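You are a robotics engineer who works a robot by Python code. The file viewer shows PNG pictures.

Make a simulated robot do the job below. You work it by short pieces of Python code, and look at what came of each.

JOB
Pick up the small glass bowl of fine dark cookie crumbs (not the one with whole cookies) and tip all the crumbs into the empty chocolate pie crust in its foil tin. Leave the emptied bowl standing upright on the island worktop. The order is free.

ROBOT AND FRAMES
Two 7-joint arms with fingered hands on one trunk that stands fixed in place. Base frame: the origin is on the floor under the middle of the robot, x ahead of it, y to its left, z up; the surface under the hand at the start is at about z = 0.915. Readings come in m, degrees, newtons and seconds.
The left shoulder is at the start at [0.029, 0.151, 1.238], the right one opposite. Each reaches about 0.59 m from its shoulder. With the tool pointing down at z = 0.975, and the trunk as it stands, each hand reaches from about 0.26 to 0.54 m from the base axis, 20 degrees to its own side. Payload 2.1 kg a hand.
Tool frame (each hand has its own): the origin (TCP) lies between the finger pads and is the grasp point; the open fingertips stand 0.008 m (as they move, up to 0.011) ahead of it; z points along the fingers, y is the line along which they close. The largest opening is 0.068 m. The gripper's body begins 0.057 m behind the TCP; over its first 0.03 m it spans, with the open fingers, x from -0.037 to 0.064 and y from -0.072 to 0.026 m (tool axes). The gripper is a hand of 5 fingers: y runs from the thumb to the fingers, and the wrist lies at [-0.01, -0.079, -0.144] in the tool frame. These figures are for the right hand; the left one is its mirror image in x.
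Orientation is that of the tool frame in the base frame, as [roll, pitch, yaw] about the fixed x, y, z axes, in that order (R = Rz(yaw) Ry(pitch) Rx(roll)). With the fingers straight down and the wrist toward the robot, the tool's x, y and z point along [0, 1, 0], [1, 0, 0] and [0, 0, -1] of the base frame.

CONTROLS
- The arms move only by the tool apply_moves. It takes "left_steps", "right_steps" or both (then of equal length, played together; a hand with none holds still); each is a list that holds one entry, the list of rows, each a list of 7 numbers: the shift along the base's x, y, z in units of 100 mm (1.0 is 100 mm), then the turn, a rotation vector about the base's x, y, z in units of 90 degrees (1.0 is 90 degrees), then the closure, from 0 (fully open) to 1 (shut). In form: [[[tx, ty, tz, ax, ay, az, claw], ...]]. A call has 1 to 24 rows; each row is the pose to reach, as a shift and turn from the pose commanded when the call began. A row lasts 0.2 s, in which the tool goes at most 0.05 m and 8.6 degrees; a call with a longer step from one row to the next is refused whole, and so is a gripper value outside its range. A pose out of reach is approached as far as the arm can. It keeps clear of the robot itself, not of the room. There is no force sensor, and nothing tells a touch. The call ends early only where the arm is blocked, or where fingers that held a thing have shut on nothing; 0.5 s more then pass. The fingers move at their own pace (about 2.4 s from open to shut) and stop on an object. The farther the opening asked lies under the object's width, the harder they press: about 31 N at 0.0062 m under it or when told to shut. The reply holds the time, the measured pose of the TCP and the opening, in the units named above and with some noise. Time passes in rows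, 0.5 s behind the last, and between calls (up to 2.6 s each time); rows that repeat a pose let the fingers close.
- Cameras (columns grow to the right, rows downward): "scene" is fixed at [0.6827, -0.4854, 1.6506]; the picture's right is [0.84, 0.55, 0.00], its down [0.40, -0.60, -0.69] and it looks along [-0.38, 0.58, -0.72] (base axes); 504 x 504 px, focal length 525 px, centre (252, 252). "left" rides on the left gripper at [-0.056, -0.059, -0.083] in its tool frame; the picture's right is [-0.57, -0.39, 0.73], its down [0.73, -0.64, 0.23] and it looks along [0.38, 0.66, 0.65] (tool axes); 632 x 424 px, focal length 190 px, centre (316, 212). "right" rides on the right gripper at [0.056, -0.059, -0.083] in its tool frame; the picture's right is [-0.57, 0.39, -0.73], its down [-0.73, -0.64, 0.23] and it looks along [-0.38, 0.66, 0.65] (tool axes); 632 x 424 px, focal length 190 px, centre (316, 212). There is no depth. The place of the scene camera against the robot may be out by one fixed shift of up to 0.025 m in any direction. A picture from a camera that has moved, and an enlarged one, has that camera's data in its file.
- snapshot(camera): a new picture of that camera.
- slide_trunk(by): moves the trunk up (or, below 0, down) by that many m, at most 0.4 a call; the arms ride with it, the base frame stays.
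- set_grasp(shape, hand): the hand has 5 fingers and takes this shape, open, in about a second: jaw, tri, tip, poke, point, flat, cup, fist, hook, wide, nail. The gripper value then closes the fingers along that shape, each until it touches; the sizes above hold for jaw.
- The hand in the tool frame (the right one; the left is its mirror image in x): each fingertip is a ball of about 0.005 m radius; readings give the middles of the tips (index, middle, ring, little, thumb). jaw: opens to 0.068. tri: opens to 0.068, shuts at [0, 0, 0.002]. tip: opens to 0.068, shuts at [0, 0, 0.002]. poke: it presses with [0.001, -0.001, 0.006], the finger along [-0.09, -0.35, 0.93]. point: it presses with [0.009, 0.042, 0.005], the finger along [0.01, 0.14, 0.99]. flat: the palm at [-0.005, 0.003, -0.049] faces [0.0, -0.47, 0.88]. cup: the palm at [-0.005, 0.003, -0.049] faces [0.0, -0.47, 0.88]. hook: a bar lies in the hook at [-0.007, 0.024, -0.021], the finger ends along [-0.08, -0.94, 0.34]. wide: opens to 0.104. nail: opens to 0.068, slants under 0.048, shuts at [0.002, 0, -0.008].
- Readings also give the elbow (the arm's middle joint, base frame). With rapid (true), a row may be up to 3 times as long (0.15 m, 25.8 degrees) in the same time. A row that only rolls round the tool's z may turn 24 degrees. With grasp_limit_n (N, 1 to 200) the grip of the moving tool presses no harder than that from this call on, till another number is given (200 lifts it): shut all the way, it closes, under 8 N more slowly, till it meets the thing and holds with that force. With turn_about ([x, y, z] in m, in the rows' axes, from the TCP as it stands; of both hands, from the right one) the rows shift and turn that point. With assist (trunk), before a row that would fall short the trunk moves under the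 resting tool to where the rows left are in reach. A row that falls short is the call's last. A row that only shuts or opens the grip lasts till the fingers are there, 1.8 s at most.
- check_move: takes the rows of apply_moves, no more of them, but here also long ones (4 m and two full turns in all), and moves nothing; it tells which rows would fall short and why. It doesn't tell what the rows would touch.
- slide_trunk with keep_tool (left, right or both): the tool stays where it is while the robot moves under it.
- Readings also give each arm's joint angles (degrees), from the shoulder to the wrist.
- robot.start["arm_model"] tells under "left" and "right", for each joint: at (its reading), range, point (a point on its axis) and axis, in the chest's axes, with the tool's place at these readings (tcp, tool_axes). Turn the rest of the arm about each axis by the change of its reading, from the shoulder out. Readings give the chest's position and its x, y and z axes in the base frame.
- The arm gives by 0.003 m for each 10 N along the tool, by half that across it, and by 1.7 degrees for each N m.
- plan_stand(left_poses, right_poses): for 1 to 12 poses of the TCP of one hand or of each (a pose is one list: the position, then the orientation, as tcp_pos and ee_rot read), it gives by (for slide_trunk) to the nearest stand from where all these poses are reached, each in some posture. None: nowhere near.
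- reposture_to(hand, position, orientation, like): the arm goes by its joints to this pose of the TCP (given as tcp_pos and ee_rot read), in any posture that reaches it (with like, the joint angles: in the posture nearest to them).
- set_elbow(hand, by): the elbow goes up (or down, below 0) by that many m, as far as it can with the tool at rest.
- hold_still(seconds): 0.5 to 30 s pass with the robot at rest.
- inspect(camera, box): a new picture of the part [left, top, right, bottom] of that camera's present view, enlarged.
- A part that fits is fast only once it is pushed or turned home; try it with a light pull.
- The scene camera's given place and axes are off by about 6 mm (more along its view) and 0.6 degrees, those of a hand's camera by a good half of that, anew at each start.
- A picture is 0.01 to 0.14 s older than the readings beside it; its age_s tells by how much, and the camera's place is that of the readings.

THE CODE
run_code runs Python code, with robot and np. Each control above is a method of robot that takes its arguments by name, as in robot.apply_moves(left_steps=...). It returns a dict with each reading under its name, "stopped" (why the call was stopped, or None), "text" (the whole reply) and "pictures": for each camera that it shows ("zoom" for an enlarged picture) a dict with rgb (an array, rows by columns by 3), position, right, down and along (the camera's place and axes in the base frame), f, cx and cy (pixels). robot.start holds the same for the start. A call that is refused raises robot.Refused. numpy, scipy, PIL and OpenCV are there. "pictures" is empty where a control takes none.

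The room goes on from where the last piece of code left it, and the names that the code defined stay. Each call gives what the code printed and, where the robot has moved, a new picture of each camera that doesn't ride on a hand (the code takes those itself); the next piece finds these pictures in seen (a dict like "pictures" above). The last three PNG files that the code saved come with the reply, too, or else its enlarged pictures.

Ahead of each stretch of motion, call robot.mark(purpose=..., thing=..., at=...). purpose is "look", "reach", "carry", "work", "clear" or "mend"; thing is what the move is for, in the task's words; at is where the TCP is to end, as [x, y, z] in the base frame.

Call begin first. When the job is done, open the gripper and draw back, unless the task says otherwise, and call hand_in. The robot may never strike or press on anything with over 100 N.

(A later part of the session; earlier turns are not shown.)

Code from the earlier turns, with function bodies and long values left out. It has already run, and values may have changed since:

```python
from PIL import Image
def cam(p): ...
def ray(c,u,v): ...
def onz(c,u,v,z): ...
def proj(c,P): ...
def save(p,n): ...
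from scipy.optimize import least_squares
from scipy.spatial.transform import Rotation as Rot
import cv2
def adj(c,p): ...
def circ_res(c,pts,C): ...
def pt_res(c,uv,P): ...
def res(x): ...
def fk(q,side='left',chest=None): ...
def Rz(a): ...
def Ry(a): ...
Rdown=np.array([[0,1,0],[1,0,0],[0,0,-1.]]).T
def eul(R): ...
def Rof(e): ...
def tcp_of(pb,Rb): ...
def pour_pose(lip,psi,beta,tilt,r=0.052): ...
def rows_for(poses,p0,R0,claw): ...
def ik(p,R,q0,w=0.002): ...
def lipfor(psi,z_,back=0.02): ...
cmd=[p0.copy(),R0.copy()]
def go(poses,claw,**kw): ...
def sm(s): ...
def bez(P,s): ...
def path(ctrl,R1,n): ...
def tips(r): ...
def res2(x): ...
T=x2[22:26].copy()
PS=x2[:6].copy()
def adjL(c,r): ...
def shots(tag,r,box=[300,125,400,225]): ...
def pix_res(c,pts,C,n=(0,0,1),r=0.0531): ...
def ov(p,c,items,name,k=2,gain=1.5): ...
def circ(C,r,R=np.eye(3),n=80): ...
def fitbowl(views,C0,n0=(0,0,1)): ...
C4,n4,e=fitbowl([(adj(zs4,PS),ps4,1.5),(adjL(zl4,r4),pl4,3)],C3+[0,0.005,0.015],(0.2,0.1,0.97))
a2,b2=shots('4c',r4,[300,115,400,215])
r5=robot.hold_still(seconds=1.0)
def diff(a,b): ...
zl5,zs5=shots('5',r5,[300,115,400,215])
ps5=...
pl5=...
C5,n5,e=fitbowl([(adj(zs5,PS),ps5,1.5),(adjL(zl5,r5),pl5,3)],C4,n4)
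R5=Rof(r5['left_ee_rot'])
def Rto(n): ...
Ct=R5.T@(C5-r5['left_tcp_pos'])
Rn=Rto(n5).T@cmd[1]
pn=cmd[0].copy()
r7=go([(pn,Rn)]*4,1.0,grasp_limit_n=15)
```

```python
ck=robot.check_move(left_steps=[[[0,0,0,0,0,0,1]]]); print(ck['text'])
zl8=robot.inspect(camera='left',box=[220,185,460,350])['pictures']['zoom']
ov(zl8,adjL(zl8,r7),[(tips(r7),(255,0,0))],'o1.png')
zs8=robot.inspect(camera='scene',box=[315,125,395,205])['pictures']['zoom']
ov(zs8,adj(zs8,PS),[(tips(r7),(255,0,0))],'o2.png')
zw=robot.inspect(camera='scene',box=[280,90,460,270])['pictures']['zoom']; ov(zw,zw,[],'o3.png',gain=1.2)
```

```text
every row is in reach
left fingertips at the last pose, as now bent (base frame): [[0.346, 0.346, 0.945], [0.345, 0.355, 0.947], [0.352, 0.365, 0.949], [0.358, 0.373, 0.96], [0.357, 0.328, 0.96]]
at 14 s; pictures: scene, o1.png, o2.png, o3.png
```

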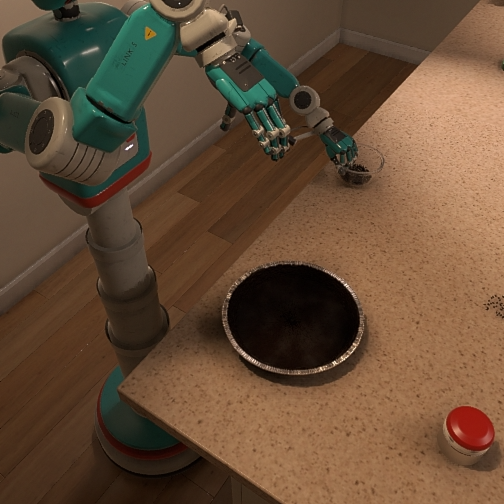

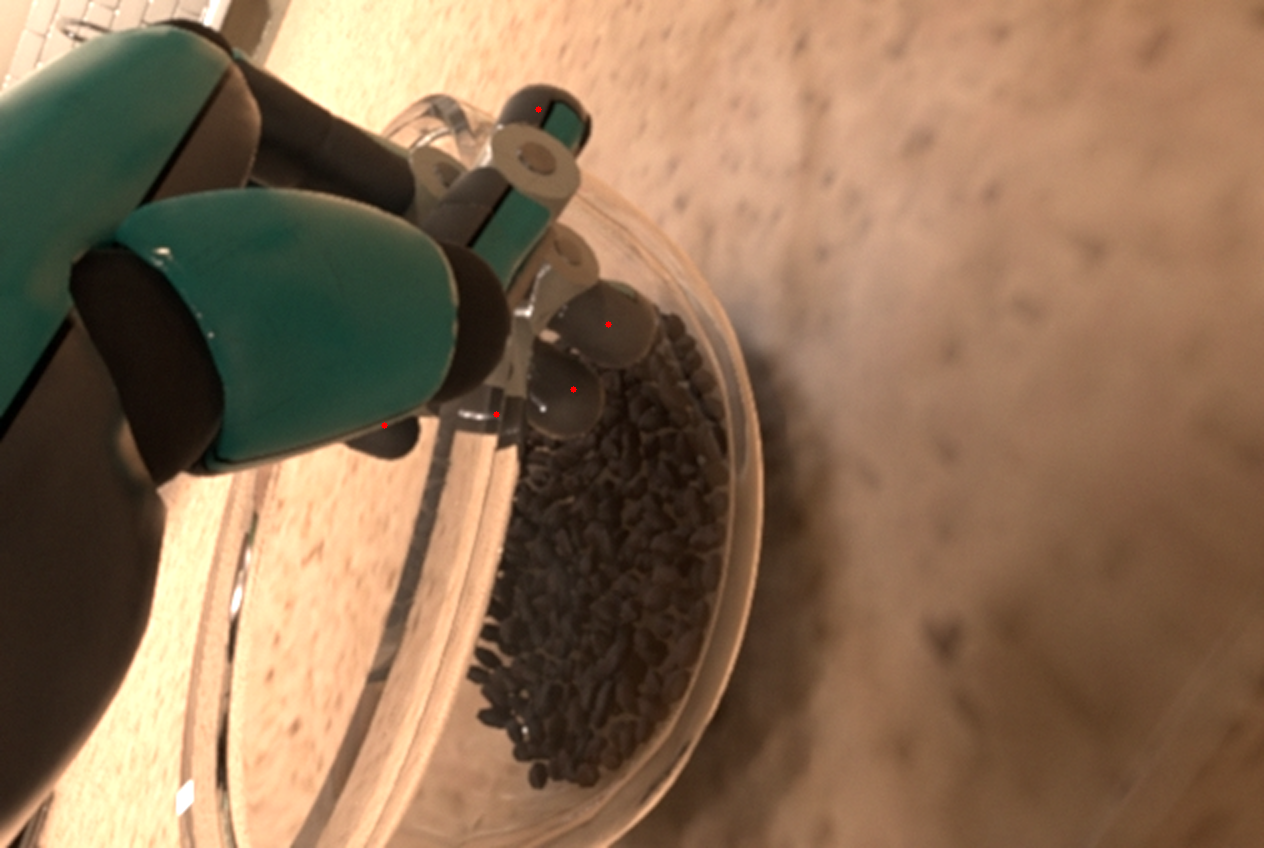

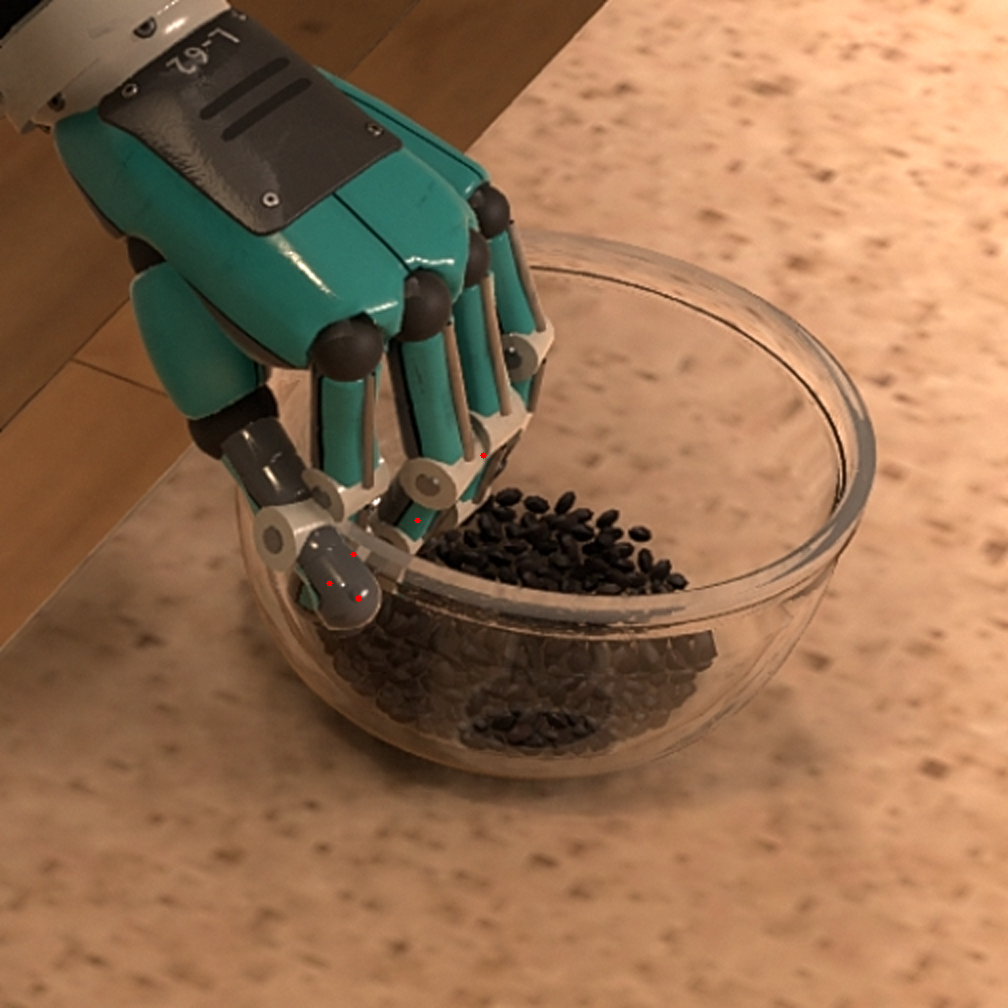

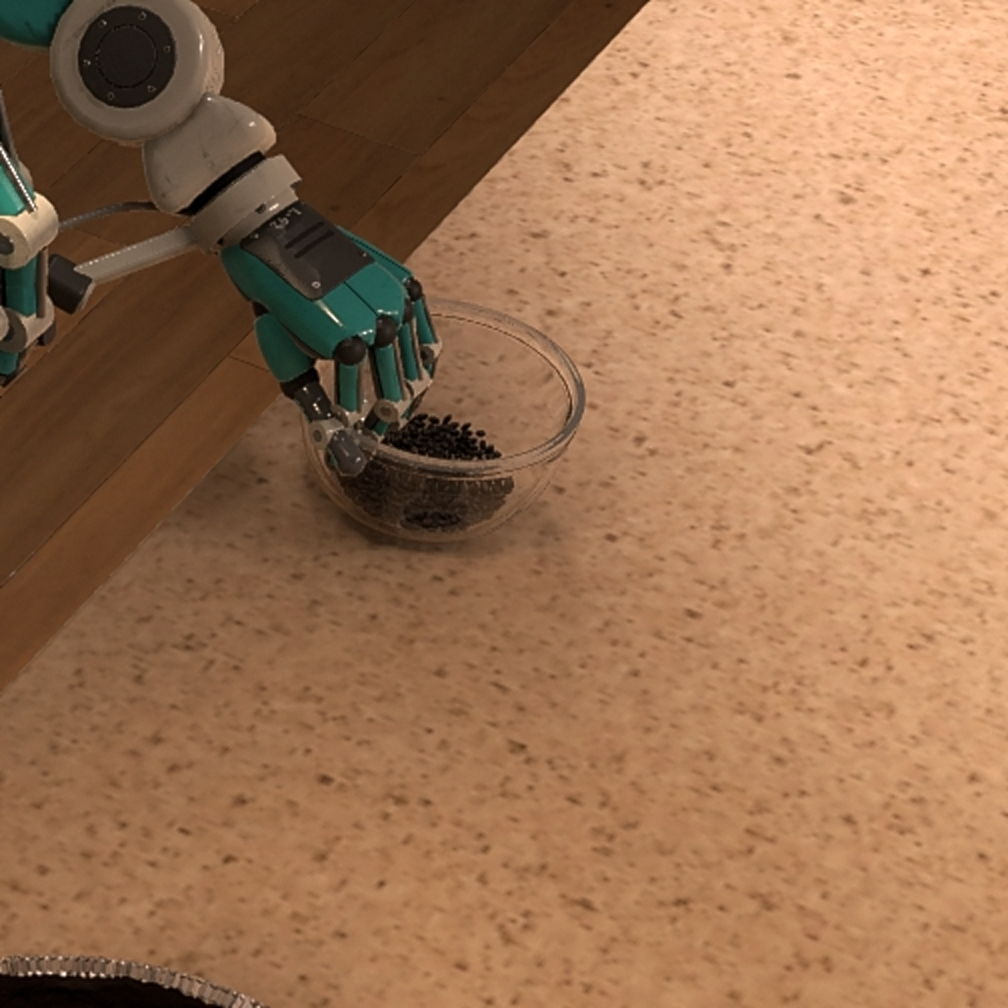

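```python
pn2=pn+[0,0,0.0015]
r8=go([(pn2,Rn)]*8,[1,1,0.94,0.88,0.82,0.75,0.68,0.6],grasp_limit_n=4)
zl8,zs8=shots('8',r8)
```

```text
stopped None
time: 17.2
left_tcp_pos: [0.3496, 0.3472, 0.9478]
left_ee_rot: [161.4, -6.4, 75.2]
left_grip_width: 0.0273
left_shape: jaw
left_fingertips: [[-0.0039, 0.0181, 0.0023], [0.0072, 0.0184, 0.0028], [0.0182, 0.0188, -0.0004], [0.028, 0.0198, -0.0076], [-0.0006, -0.0183, 0.0024]]
left_joint angles: [-1.8, 68.7, -18.5, 83.3, 107.6, -13.4, -50.6]
left_elbow: [0.0469, 0.3528, 1.1509]
left joints allow a turn about the tool's z of: [80.0, 0.0]
trunk travel left (down, up): [-0.478, 0.426]
chest position: [0.0131, 0.0015, 1.2391]
chest axes: [[0.9991, -0.0001, -0.042], [0.0, 1.0, -0.0016], [0.042, 0.0016, 0.9991]]
cmd [0.3489 0.3481 0.9473] [161.4496  -6.5282  75.4885]
at 17 s; pictures: scene, zl8.png, zs8.png
```

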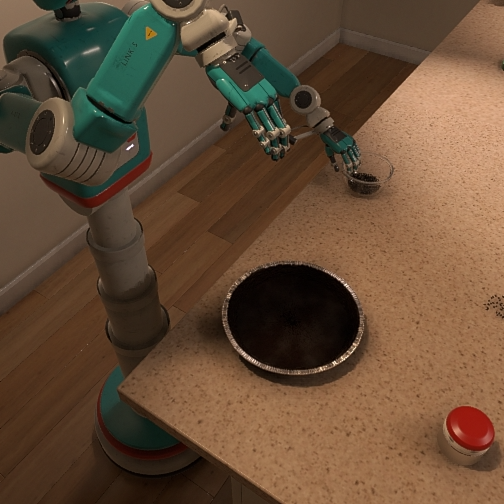

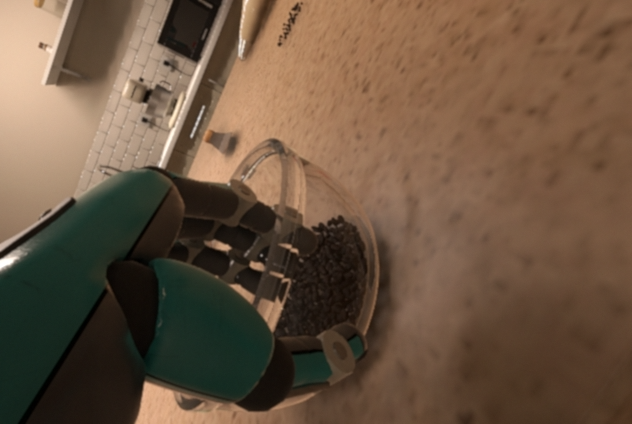

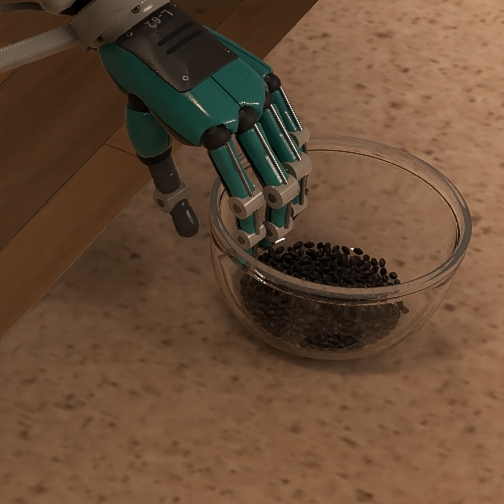

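```python
ps8=[(209,208),(213,183),(330,136),(375,141),(420,161),(455,191),(472,227),(464,257),(436,285),(390,300),(340,299),(290,287),(246,264),(219,237)]
pl8=[(232,176),(243,160),(258,146),(274,138),(291,150),(292,190),(286,230),(276,270),(176,392),(182,405),(194,411)]
C8,n8,e=fitbowl([(adj(zs8,PS),ps8,1.5),(adjL(zl8,r8),pl8,3)],[0.391,0.367,0.964]); print(C8,n8,e)
s=least_squares(lambda c:circ_res(adj(zs8,PS),ps8,np.r_[c,0.9635,0.0531]),C8[:2]); print(s.x)
Bc=np.r_[(s.x+C8[:2])/2,0.9635]
def Rx(a): return Rot.from_euler('x',a,degrees=True).as_matrix()
THETA=-12
Rg=Rx(5)@Ry(-27)@Rdown; pg=np.array([-0.0475,-0.003,-0.018])
G3=tcp_of(Bc,Rz(THETA)); print(G3[0],eul(G3[1]))
pp=path([(cmd[0]+G3[0])/2+[-0.005,0,0],G3[0]],G3[1],4)
for p,R in pp:
    tt=p+np.array(r8['left_fingertips'])@R.T
    print(np.hypot(*(tt-Bc)[:,:2].T),Bc[2]-tt[:,2])
assert abs(Bc[0]-0.391)<0.006 and abs(Bc[1]-0.367)<0.006
robot.mark(purpose='mend',thing='small glass bowl of cookie crumbs',at=[float(v) for v in G3[0]])
r9=go(pp+[G3,G3],[0.6,0.6,0.6,0.63,0.7,1.0],grasp_limit_n=13)
zl9,zs9=shots('9',r9)
```

```text
[0.3922 0.3661 0.9629] [ 0.0148 -0.0101  0.9998] 1.6878751221669281
[0.3927 0.3655]
[0.3454 0.3728 0.9455] [153.  -5.  78.]
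[0.0368 0.0286 0.0243 0.0247 0.062 ] [ 0.0129  0.0121  0.0077 -0.0004  0.025 ]
[0.0346 0.0289 0.0282 0.0317 0.0633] [ 0.0126  0.0118  0.0076 -0.0003  0.0264]
[0.0323 0.0296 0.0323 0.0381 0.0632] [ 0.0123  0.0116  0.0076 -0.0002  0.0278]
[0.0312 0.0301 0.0341 0.0408 0.0628] [ 0.0122  0.0115  0.0076 -0.0001  0.0285]
stopped None
time: 21.0
left_tcp_pos: [0.3474, 0.3737, 0.9456]
left_ee_rot: [153.2, -5.0, 78.1]
left_grip_width: 0.0
left_shape: jaw
left_fingertips: [[-0.0043, 0.0021, 0.0023], [0.0073, 0.0018, 0.0021], [0.0177, 0.0052, -0.0003], [0.0275, 0.0117, -0.0094], [-0.0011, -0.0075, 0.0021]]
left_joint angles: [-7.0, 55.0, 2.5, 73.5, 121.5, -25.2, -78.2]
left_elbow: [0.0333, 0.3299, 1.1103]
left joints allow a turn about the tool's z of: [60.0, -50.0]
trunk travel left (down, up): [-0.478, 0.426]
chest position: [0.0125, 0.0024, 1.238]
chest axes: [[0.9991, -0.0001, -0.0423], [0.0, 1.0, -0.0017], [0.0423, 0.0017, 0.9991]]
cmd [0.3454 0.3728 0.9455] [153.  -5.  78.]
at 21 s; pictures: scene, zl9.png, zs9.png
```

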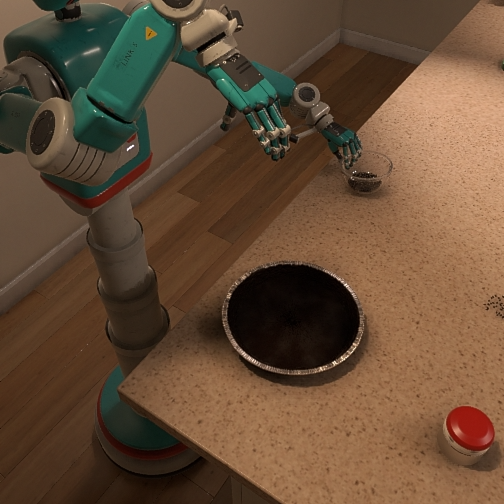

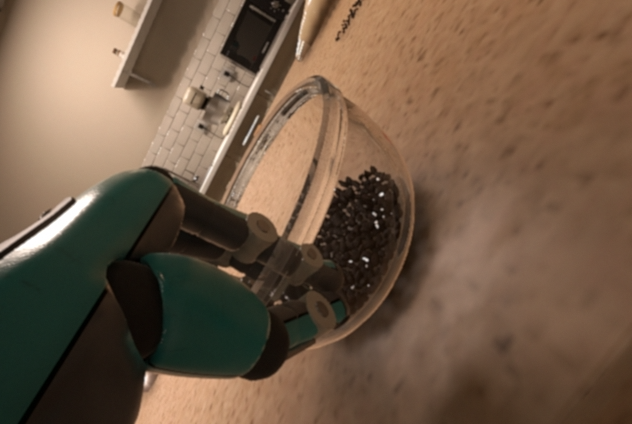

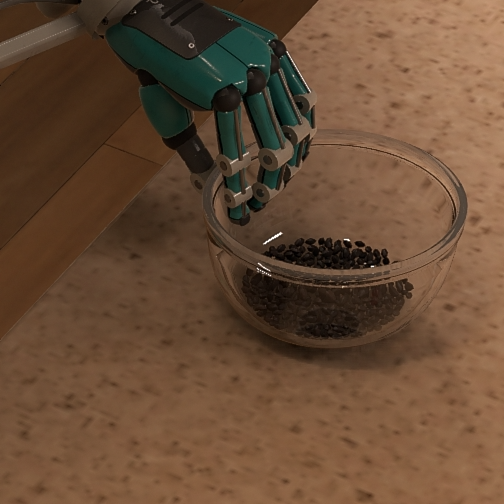

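```python
robot.mark(purpose='carry',thing='small glass bowl of cookie crumbs',at=[0.41,0.07,1.0])
r10=go(path([G3[0]+[0.002,-0.002,0.025]],G3[1],4),1.0)
zl10,zs10=shots('10',r10,[300,115,400,215])
```

```text
stopped None
time: 23.0
left_tcp_pos: [0.349, 0.3703, 0.9715]
left_ee_rot: [153.2, -5.0, 78.1]
left_grip_width: 0.0
left_shape: jaw
left_fingertips: [[-0.0041, 0.0035, 0.0027], [0.0073, 0.0018, 0.0021], [0.0177, 0.0052, -0.0003], [0.0268, 0.0109, -0.0091], [-0.0005, -0.0067, 0.0008]]
left_joint angles: [-12.0, 61.5, 3.2, 80.9, 120.9, -20.9, -69.6]
left_elbow: [0.0287, 0.3462, 1.1307]
left joints allow a turn about the tool's z of: [80.0, -40.0]
trunk travel left (down, up): [-0.478, 0.426]
chest position: [0.0124, 0.0025, 1.238]
chest axes: [[0.9991, -0.0001, -0.0423], [0.0, 1.0, -0.0018], [0.0423, 0.0017, 0.9991]]
cmd [0.3474 0.3708 0.9705] [153.  -5.  78.]
at 23 s; pictures: scene, zl10.png, zs10.png
```

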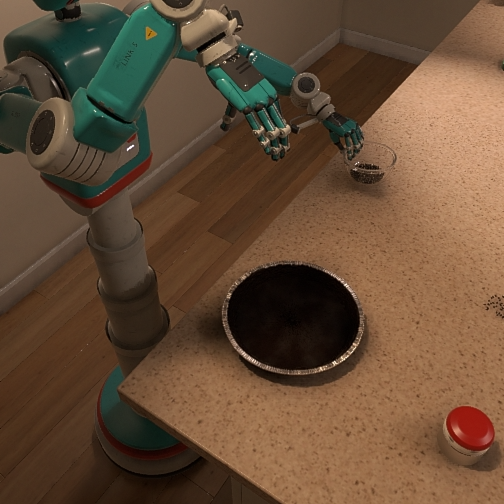

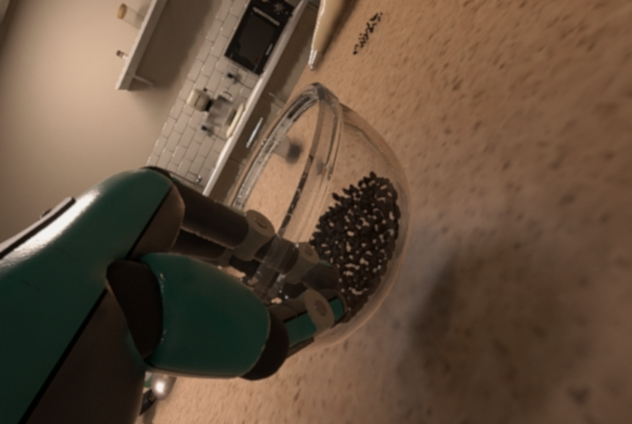

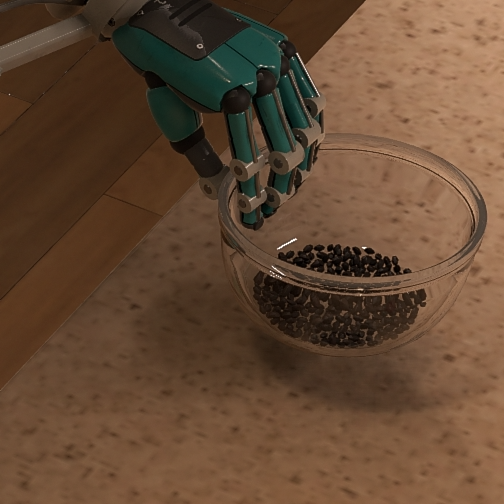

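```python
a10,b10=shots('10b',r10,[300,115,400,215]); diff(zl10,a10)
ps10=[(219,203),(226,172),(335,132),(385,136),(430,154),(468,183),(487,218),(480,248),(452,275),(405,291),(350,292),(300,282),(256,260),(229,232)]
pl10=[(227,195),(246,160),(270,126),(295,98),(316,83),(333,98),(329,130),(318,170),(303,210),(285,255)]
C10,n10,e=fitbowl([(adj(zs10,PS),ps10,1.5),(adjL(zl10,r10),pl10,3)],Bc+[0,0,0.025]); R10=Rof(r10['left_ee_rot'])
Ct=R10.T@(C10-r10['left_tcp_pos']); nt=R10.T@n10
print(C10,n10,e,Ct,nt)
ov(zs10,adj(zs10,PS),[(circ(C10,0.0531,Rto(n10)),(0,255,0))],'o2.png',k=1)
ov(zl10,adjL(zl10,r10),[(circ(C10,0.0531,Rto(n10)),(0,255,0))],'o1.png',k=1)
def setgrip(Ct,nt):
    global Rg,pg
    ex=Ct-nt*(Ct@nt); ex/=np.linalg.norm(ex); Rbt=np.stack([ex,np.cross(nt,ex),nt],1)
    Rg=Rbt.T; pg=-Rg@Ct
setgrip(Ct,nt); print(pg,eul(Rg))
def lipz(t): return np.interp(t,[0,30,60,90,140],[1.025,0.997,0.972,0.96,0.96])
for beta,ps0,ps1 in [(-45,-80,-145),(-45,-80,-160),(-55,-85,-150),(-55,-85,-135),(-65,-90,-140)]:
    q=np.array(r10['left_joint angles']); print('==',beta,ps0,ps1); poses=[]
    for t in [0,30,60,90,110,130,145]:
        psi=ps0+(ps1-ps0)*t/130
        p,R=tcp_of(*pour_pose(lipfor(psi,lipz(t),0.015),psi,beta,t)); poses.append((p,R))
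        q,e=ik(p,R,q); pts=fk(q)[2]
        if t in(0,60,90,130,145): print(t,np.round(q),round(e,2),'elb',pts[3].round(2),'wr',pts[5].round(3),'cam',(p+R@[-0.056,-0.059,-0.083]).round(2))
    print(robot.check_move(left_steps=[rows_for(poses,cmd[0],cmd[1],1.0)])['text'].split('\n')[0])
```

```text
[0.3923 0.3661 0.991 ] [-0.0287 -0.0123  0.9995] 2.168068822800637 [0.0065 0.0471 0.0025] [ 0.0693  0.4269 -0.9017]
[-0.044   0.     -0.0183] [154.666   -3.971   83.1308]
== -45 -80 -145
0 [ 20.  22. -19. 104.  45. -52. -23.] 0.0 elb [0.11 0.22 1.05] wr [0.296 0.154 1.106] cam [0.29 0.08 1.05]
60 [ 57.  16. -53.  85.  31. -81. -45.] 0.0 elb [0.21 0.19 1.13] wr [0.351 0.049 1.179] cam [0.34 0.07 1.09]
90 [ 62.  10. -72.  86.  14. -84. -51.] 0.0 elb [0.22 0.16 1.13] wr [ 0.313 -0.016  1.153] cam [0.33 0.04 1.08]
130 [ 56.   9. -95.  90. -24. -82. -56.] 0.0 elb [0.2  0.16 1.11] wr [ 0.24  -0.033  1.058] cam [0.3  0.04 1.03]
145 [  51.   11. -101.   84.  -45.  -78.  -53.] 0.0 elb [0.19 0.17 1.09] wr [ 0.225 -0.015  1.008] cam [0.3  0.05 1.  ]
every row is in reach
== -45 -80 -160
0 [ 20.  22. -19. 104.  45. -52. -23.] 0.0 elb [0.11 0.22 1.05] wr [0.296 0.154 1.106] cam [0.29 0.08 1.05]
60 [ 58.  16. -52.  82.  36. -77. -54.] 0.0 elb [0.21 0.19 1.13] wr [0.361 0.06  1.178] cam [0.35 0.08 1.09]
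90 [ 60.  14. -69.  89.  17. -76. -62.] 0.0 elb [0.22 0.18 1.13] wr [0.317 0.006 1.153] cam [0.35 0.06 1.08]
130 [ 51.  22. -89.  99. -29. -62. -62.] 0.0 elb [0.19 0.21 1.1 ] wr [0.245 0.019 1.058] cam [0.33 0.07 1.03]
145 [ 48.  25. -94.  92. -57. -54. -49.] 0.0 elb [0.17 0.22 1.09] wr [0.237 0.046 1.008] cam [0.33 0.09 1.  ]
every row is in reach
== -55 -85 -150
0 [ 18.  16. -16. 105.  36. -54. -19.] 0.0 elb [0.11 0.2  1.04] wr [0.292 0.143 1.106] cam [0.3  0.07 1.05]
60 [ 49.  16. -48.  92.  21. -75. -45.] 0.0 elb [0.19 0.19 1.1 ] wr [0.333 0.057 1.16 ] cam [0.33 0.07 1.07]
90 [ 51.  15. -65.  94.   2. -74. -54.] 0.0 elb [0.2  0.18 1.1 ] wr [0.298 0.009 1.131] cam [0.33 0.06 1.05]
130 [ 45.  19. -84.  95. -40. -62. -55.] 0.0 elb [0.18 0.2  1.08] wr [0.241 0.011 1.042] cam [0.32 0.06 1.01]
145 [ 43.  21. -91.  86. -63. -57. -44.] 0.0 elb [0.17 0.2  1.08] wr [0.234 0.031 0.996] cam [0.32 0.08 0.99]
every row is in reach
== -55 -85 -135
0 [ 18.  16. -16. 105.  36. -54. -19.] 0.0 elb [0.11 0.2  1.04] wr [0.292 0.143 1.106] cam [0.3  0.07 1.05]
60 [ 48.  15. -49.  94.  15. -80. -37.] 0.0 elb [0.19 0.19 1.1 ] wr [0.324 0.043 1.16 ] cam [0.32 0.05 1.07]
90 [ 52.   9. -67.  90.  -3. -83. -45.] 0.0 elb [0.2  0.16 1.11] wr [ 0.293 -0.017  1.132] cam [0.32 0.03 1.05]
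130 [ 48.   6. -89.  84. -37. -81. -51.] 0.0 elb [0.19 0.15 1.09] wr [ 0.238 -0.042  1.042] cam [0.3  0.03 1.01]
145 [ 45.   6. -95.  76. -53. -77. -49.] 0.0 elb [0.17 0.15 1.07] wr [ 0.226 -0.031  0.996] cam [0.3  0.04 0.99]
every row is in reach
== -65 -90 -140
0 [ 17.  11. -14. 106.  27. -56. -17.] 0.0 elb [0.11 0.18 1.04] wr [0.289 0.131 1.106] cam [0.3  0.06 1.05]
60 [ 39.  14. -44.  98.   5. -72. -38.] 0.0 elb [0.17 0.19 1.08] wr [0.309 0.049 1.138] cam [0.32 0.05 1.04]
90 [ 41.  13. -61.  96. -15. -70. -46.] 0.0 elb [0.17 0.18 1.08] wr [0.28  0.006 1.107] cam [0.32 0.05 1.03]
130 [ 39.  15. -80.  88. -52. -61. -46.] 0.0 elb [0.16 0.18 1.07] wr [ 0.238 -0.     1.023] cam [0.32 0.05 0.99]
145 [ 39.  15. -87.  79. -71. -60. -38.] 0.0 elb [0.16 0.18 1.06] wr [0.233 0.014 0.981] cam [0.32 0.06 0.98]
every row is in reach
at 23 s; pictures: scene, d.png, o2.png, o1.png
```

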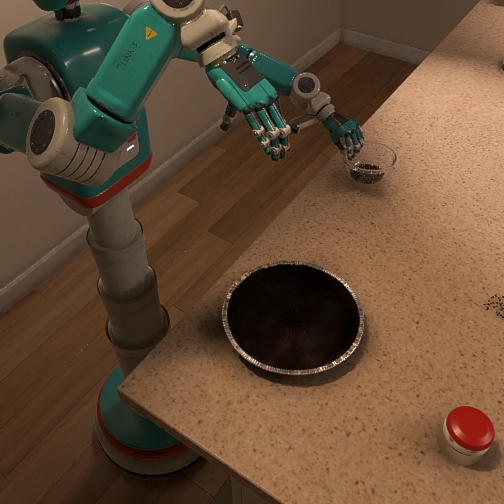

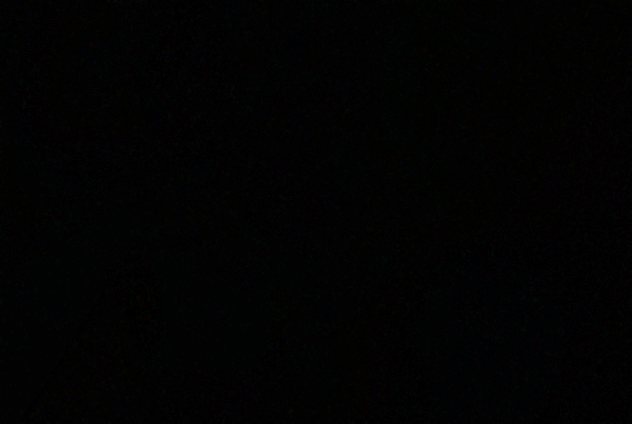

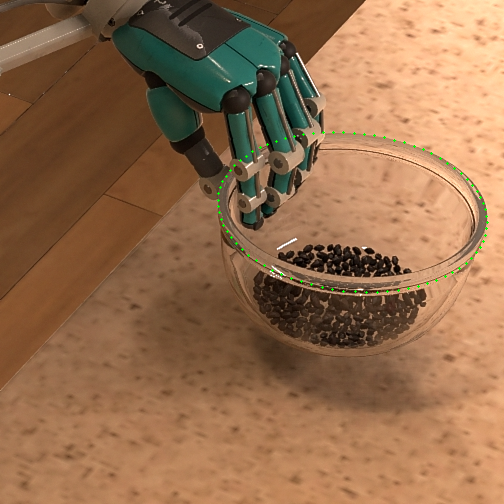

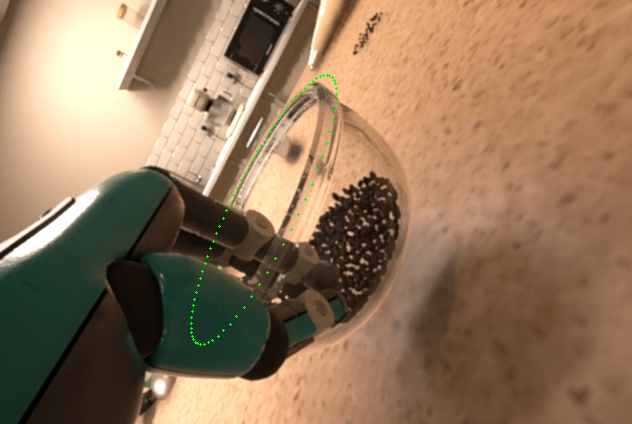

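```python
BETA=-50
def pour_tcp(t):
    psi=-80-65*t/130
    return tcp_of(*pour_pose(lipfor(psi,lipz(t),0.015),psi,BETA,t))
P10=pour_tcp(10)
pp=path([cmd[0]+[0.005,-0.05,0.045],P10[0]+[-0.01,0.08,0.005]],P10[1],12)
pp=path([cmd[0]+[0.005,-0.05,0.045],P10[0]+[-0.01,0.08,0.005],P10[0]],P10[1],12)
for p,R in pp: print((p+R@Ct).round(3))
robot.mark(purpose='carry',thing='small glass bowl of cookie crumbs',at=[float(v) for v in P10[0]])
r11=go(pp,1.0)
if r11['stopped'] is None and np.abs(np.array(r11['left_fingertips'])-np.array(r10['left_fingertips'])).max()<0.003:
    robot.mark(purpose='work',thing='tip the cookie crumbs into the pie crust',at=[float(v) for v in pour_tcp(125)[0]])
    r12=go([pour_tcp(t) for t in [14,20,27,34,41,47,52]],1.0)
else: r12=r11
zl12=robot.inspect(camera='left',box=[210,110,450,311])['pictures']['zoom']; save(zl12,'zl12.png')
zs12=robot.inspect(camera='scene',box=[200,190,390,380])['pictures']['zoom']; ov(zs12,adj(zs12,PS),[(circ(np.array(r12['left_tcp_pos'])+Rof(r12['left_ee_rot'])@Ct,0.0531,Rto(Rof(r12['left_ee_rot'])@nt),40),(0,255,0))],'zs12.png')
```

```text
[0.391 0.363 0.993]
[0.392 0.352 0.999]
[0.395 0.331 1.007]
[0.4   0.3   1.016]
[0.407 0.26  1.022]
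[0.416 0.214 1.027]
[0.424 0.166 1.029]
[0.431 0.123 1.029]
[0.437 0.087 1.028]
[0.44  0.061 1.026]
[0.441 0.045 1.025]
[0.441 0.04  1.025]
stopped None
time: 26.9
left_tcp_pos: [0.407, 0.0682, 1.0131]
left_ee_rot: [162.1, -10.5, 47.3]
left_grip_width: 0.0
left_shape: jaw
left_fingertips: [[-0.0018, 0.0036, 0.003], [0.0071, 0.0029, 0.003], [0.0182, 0.0035, 0.0002], [0.0264, 0.0113, -0.0075], [-0.0002, -0.0065, 0.0023]]
left_joint angles: [37.9, 37.2, -45.1, 104.0, 39.9, -47.8, 0.2]
left_elbow: [0.1503, 0.2669, 1.0987]
left joints allow a turn about the tool's z of: [170.0, -210.0]
trunk travel left (down, up): [-0.478, 0.426]
chest position: [0.0146, 0.0009, 1.2397]
chest axes: [[0.9991, 0.0, -0.0429], [0.0, 1.0, -0.0005], [0.0429, 0.0005, 0.9991]]
cmd [0.4052 0.0679 1.0116] [162.0775 -10.7563  47.1779]
stopped None
time: 28.8
left_tcp_pos: [0.4376, 0.0583, 1.0316]
left_ee_rot: [-160.3, -35.5, 10.5]
left_grip_width: 0.0
left_shape: jaw
left_fingertips: [[-0.0034, 0.003, 0.0022], [0.0071, 0.0029, 0.003], [0.018, 0.0056, -0.0001], [0.0283, 0.0109, -0.0082], [-0.0002, -0.0065, 0.0023]]
left_joint angles: [62.1, 25.1, -64.1, 90.7, 37.6, -70.5, -26.5]
left_elbow: [0.2125, 0.2242, 1.1448]
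left joints allow a turn about the tool's z of: [70.0, -150.0]
trunk travel left (down, up): [-0.478, 0.426]
chest position: [0.0139, -0.0002, 1.2384]
chest axes: [[0.9991, 0.0, -0.0434], [0.0, 1.0, 0.0002], [0.0434, -0.0002, 0.9991]]
cmd [0.4366 0.059  1.0306] [-160.4229  -35.4561   10.647 ]
at 29 s; pictures: scene, zl12.png, zs12.png
```

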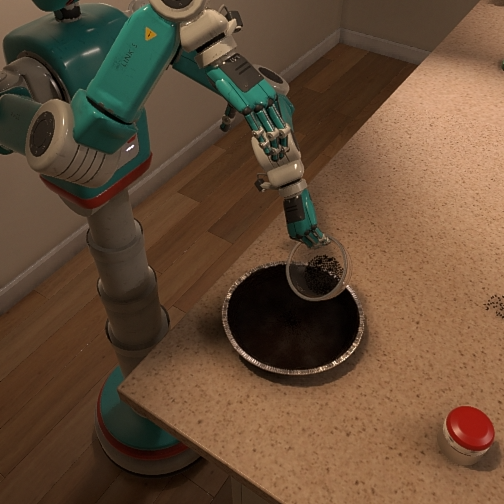

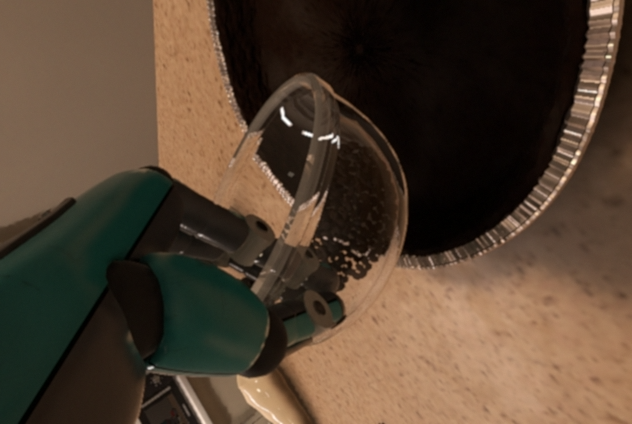

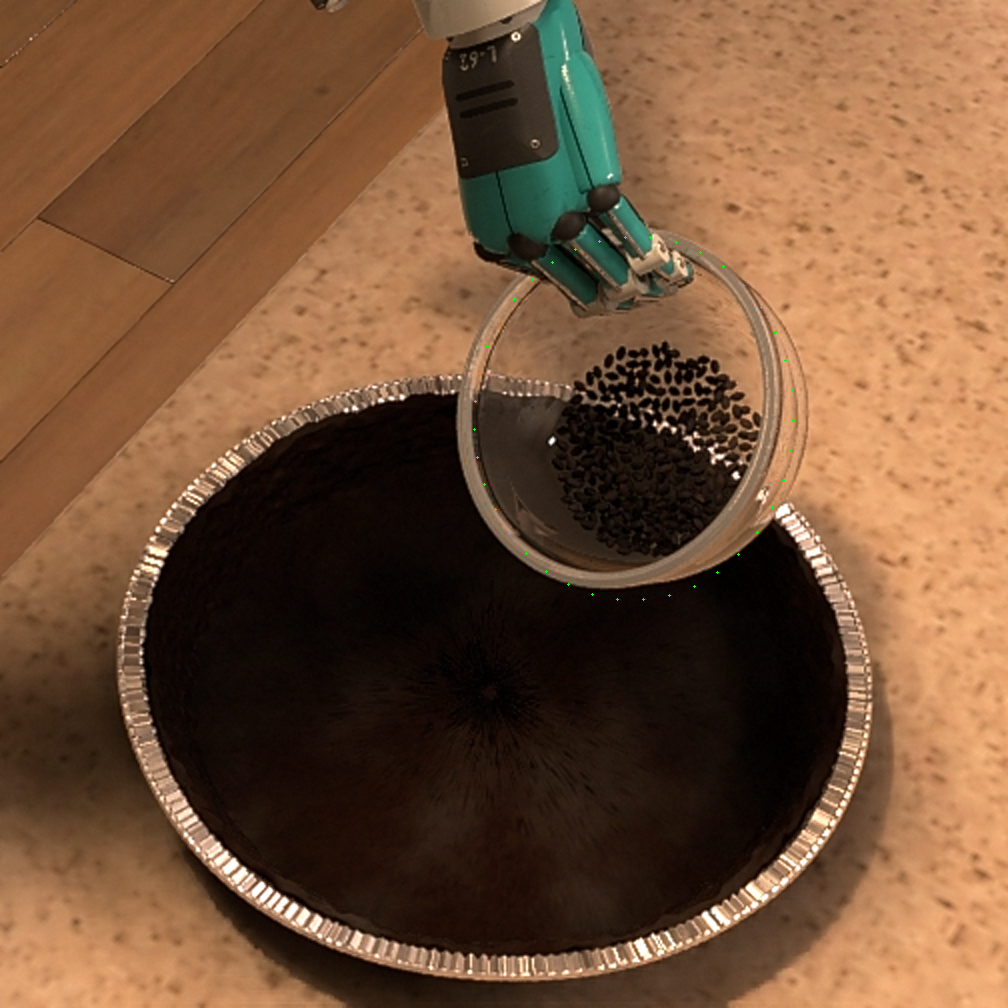

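```python
ps12=[(u/2,v/2) for u,v in [(457,420),(465,365),(490,310),(520,277),(680,236),(725,260),(762,305),(782,370),(779,440),(755,505),(715,553),(665,581),(605,589),(545,574),(495,532),(466,478)]]
pl12=[(222,185),(240,145),(262,108),(285,82),(308,72),(332,88),(341,125),(334,165),(318,208),(297,255)]
R12=Rof(r12['left_ee_rot']); p12=np.array(r12['left_tcp_pos'])
C12,n12,e=fitbowl([(adj(zs12,PS),ps12,1.5),(adjL(zl12,r12),pl12,3)],p12+R12@Ct,R12@nt)
Ct12=R12.T@(C12-p12); nt12=R12.T@n12
def lipof(C,n):
    d=np.array([0,0,-1.])+n*n[2]; return C+0.052*d/np.linalg.norm(d)
print(C12,n12,e,Ct12,nt12,'change',np.degrees(np.arccos(nt12@nt)),'tilt',np.degrees(np.arccos(n12[2])),'lip',lipof(C12,n12))
for t in tips(r12):
    w=t-C12; print('radius',np.linalg.norm(w-n12*(w@n12)).round(4),'depth',(-w@n12).round(4))
for t in [60,75,90,105,120,130,140]:
    p,R=pour_tcp(t); n=R@nt12; print(t,np.degrees(np.arccos(n[2])).round(1),np.degrees(np.arctan2(n[1],n[0])).round(),lipof(p+R@Ct12,n))
print(T,onz(adjL(zl12,r12),360,49,0.922))
a=robot.inspect(camera='left',box=[210,110,450,311])['pictures']['zoom']; diff(zl12,a)
```

```text
[0.4566 0.0196 1.0211] [-0.2427 -0.6645  0.7068] 2.504433571293915 [0.0033 0.0443 0.0004] [ 0.1175  0.3091 -0.9437] change 7.686140239068787 tilt 45.02807230674268 lip [ 0.444  -0.0149  0.9843]
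radius 0.039 depth 0.0152
radius 0.0389 depth 0.0148
radius 0.0402 depth 0.0098
radius 0.0425 depth -0.0007
radius 0.0477 depth 0.0179
60 52.9 -114.0 [ 0.4442 -0.0149  0.9761]
75 67.9 -121.0 [ 0.446  -0.0158  0.9685]
90 82.9 -128.0 [ 0.4477 -0.0165  0.9607]
105 97.8 -135.0 [ 0.4495 -0.0171  0.9589]
120 112.8 -143.0 [ 0.4514 -0.0177  0.9572]
130 122.8 -148.0 [ 0.4529 -0.0183  0.9561]
140 132.8 -154.0 [ 0.4546 -0.0191  0.9551]
[ 0.4472 -0.026   0.9458  0.1145] [ 0.4562 -0.0275  0.922 ]
at 29 s; pictures: d.png
```

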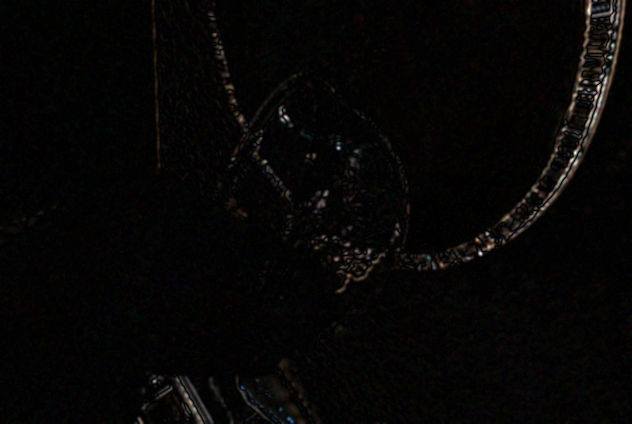

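```python
def crop(p,box=(190,60,430,360),k=3,g=1.6):
    im=p['rgb'][box[1]:box[3],box[0]:box[2]].astype(float)/255
    return cv2.resize((np.clip(im**0.7*g*0.8,0,1)*255).astype(np.uint8),None,fx=k,fy=k,interpolation=cv2.INTER_CUBIC)
Image.fromarray(np.hstack([crop(a10),crop(a)])).save('cmp.png')
zs=robot.inspect(camera='scene',box=[275,222,360,307])['pictures']['zoom']; ov(zs,zs,[],'o2.png')
```

```text
at 29 s; pictures: cmp.png, o2.png
```

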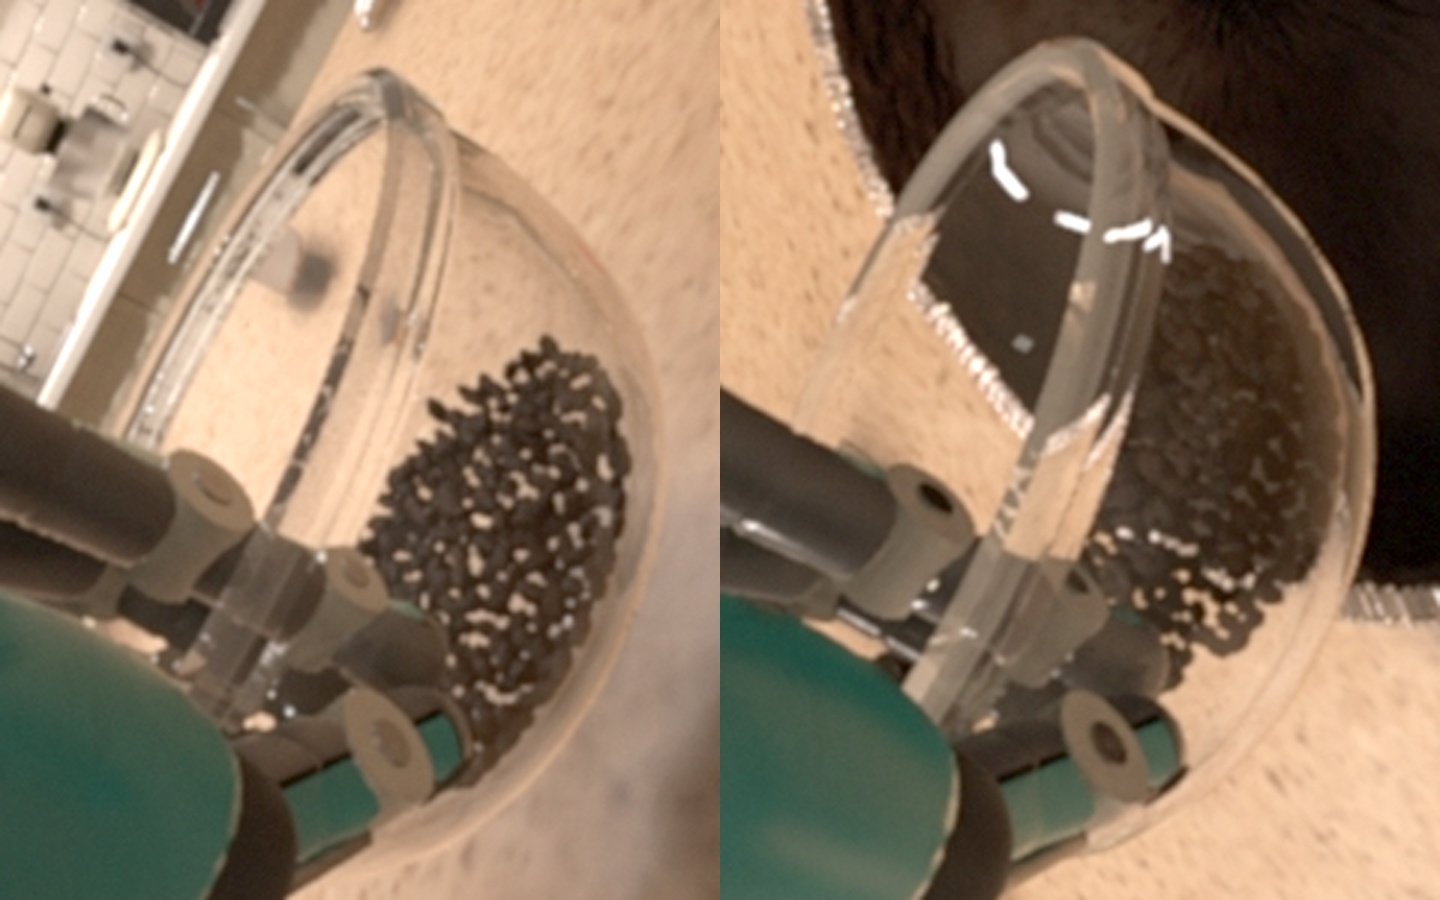

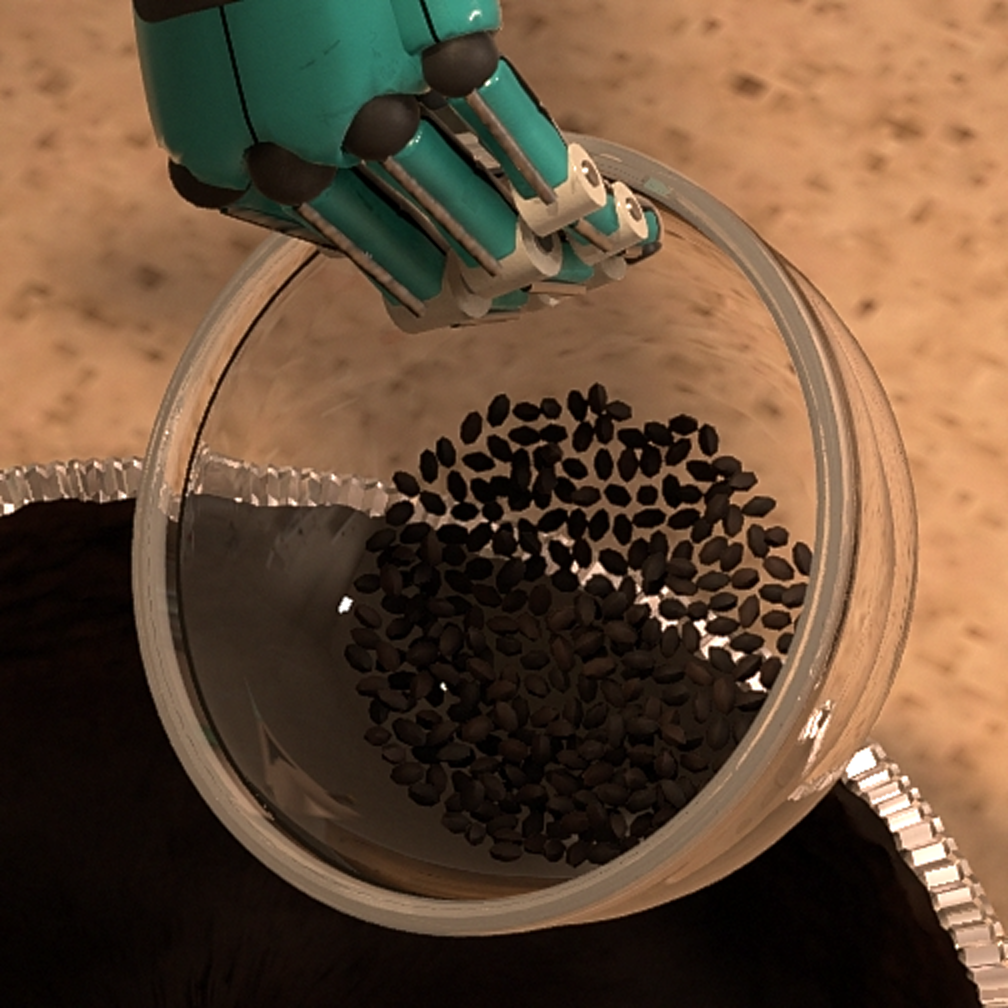

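```python
def lipz(t): return np.interp(t,[0,30,60,90,110,150],[1.025,0.997,0.972,0.961,0.963,0.97])
r13=go([pour_tcp(t) for t in np.linspace(56,108,13)],1.0)
zl13=robot.inspect(camera='left',box=[210,110,450,311])['pictures']['zoom']; ov(zl13,zl13,[],'zl13.png')
zs13=robot.inspect(camera='scene',box=[200,190,390,380])['pictures']['zoom']; ov(zs13,adj(zs13,PS),[(circ(np.array(r13['left_tcp_pos'])+Rof(r13['left_ee_rot'])@Ct12,0.0531,Rto(Rof(r13['left_ee_rot'])@nt12),40),(0,255,0))],'zs13.png')
```

```text
stopped None
time: 33.1
left_tcp_pos: [0.4311, 0.0021, 1.0453]
left_ee_rot: [-88.4, -39.0, -65.0]
left_grip_width: 0.0
left_shape: jaw
left_fingertips: [[-0.0034, 0.003, 0.0022], [0.0071, 0.0029, 0.003], [0.018, 0.0056, -0.0001], [0.0282, 0.0091, -0.0083], [-0.0002, -0.0065, 0.0023]]
left_joint angles: [68.5, 11.9, -94.0, 92.5, 2.1, -81.3, -41.2]
left_elbow: [0.2284, 0.1706, 1.1491]
left joints allow a turn about the tool's z of: [70.0, -130.0]
trunk travel left (down, up): [-0.478, 0.426]
chest position: [0.0137, -0.0006, 1.2384]
chest axes: [[0.9991, 0.0, -0.0432], [0.0, 1.0, 0.0005], [0.0432, -0.0005, 0.9991]]
cmd [0.4283 0.0028 1.0448] [-88.3567 -38.8471 -64.8043]
at 34 s; pictures: scene, zl13.png, zs13.png
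```

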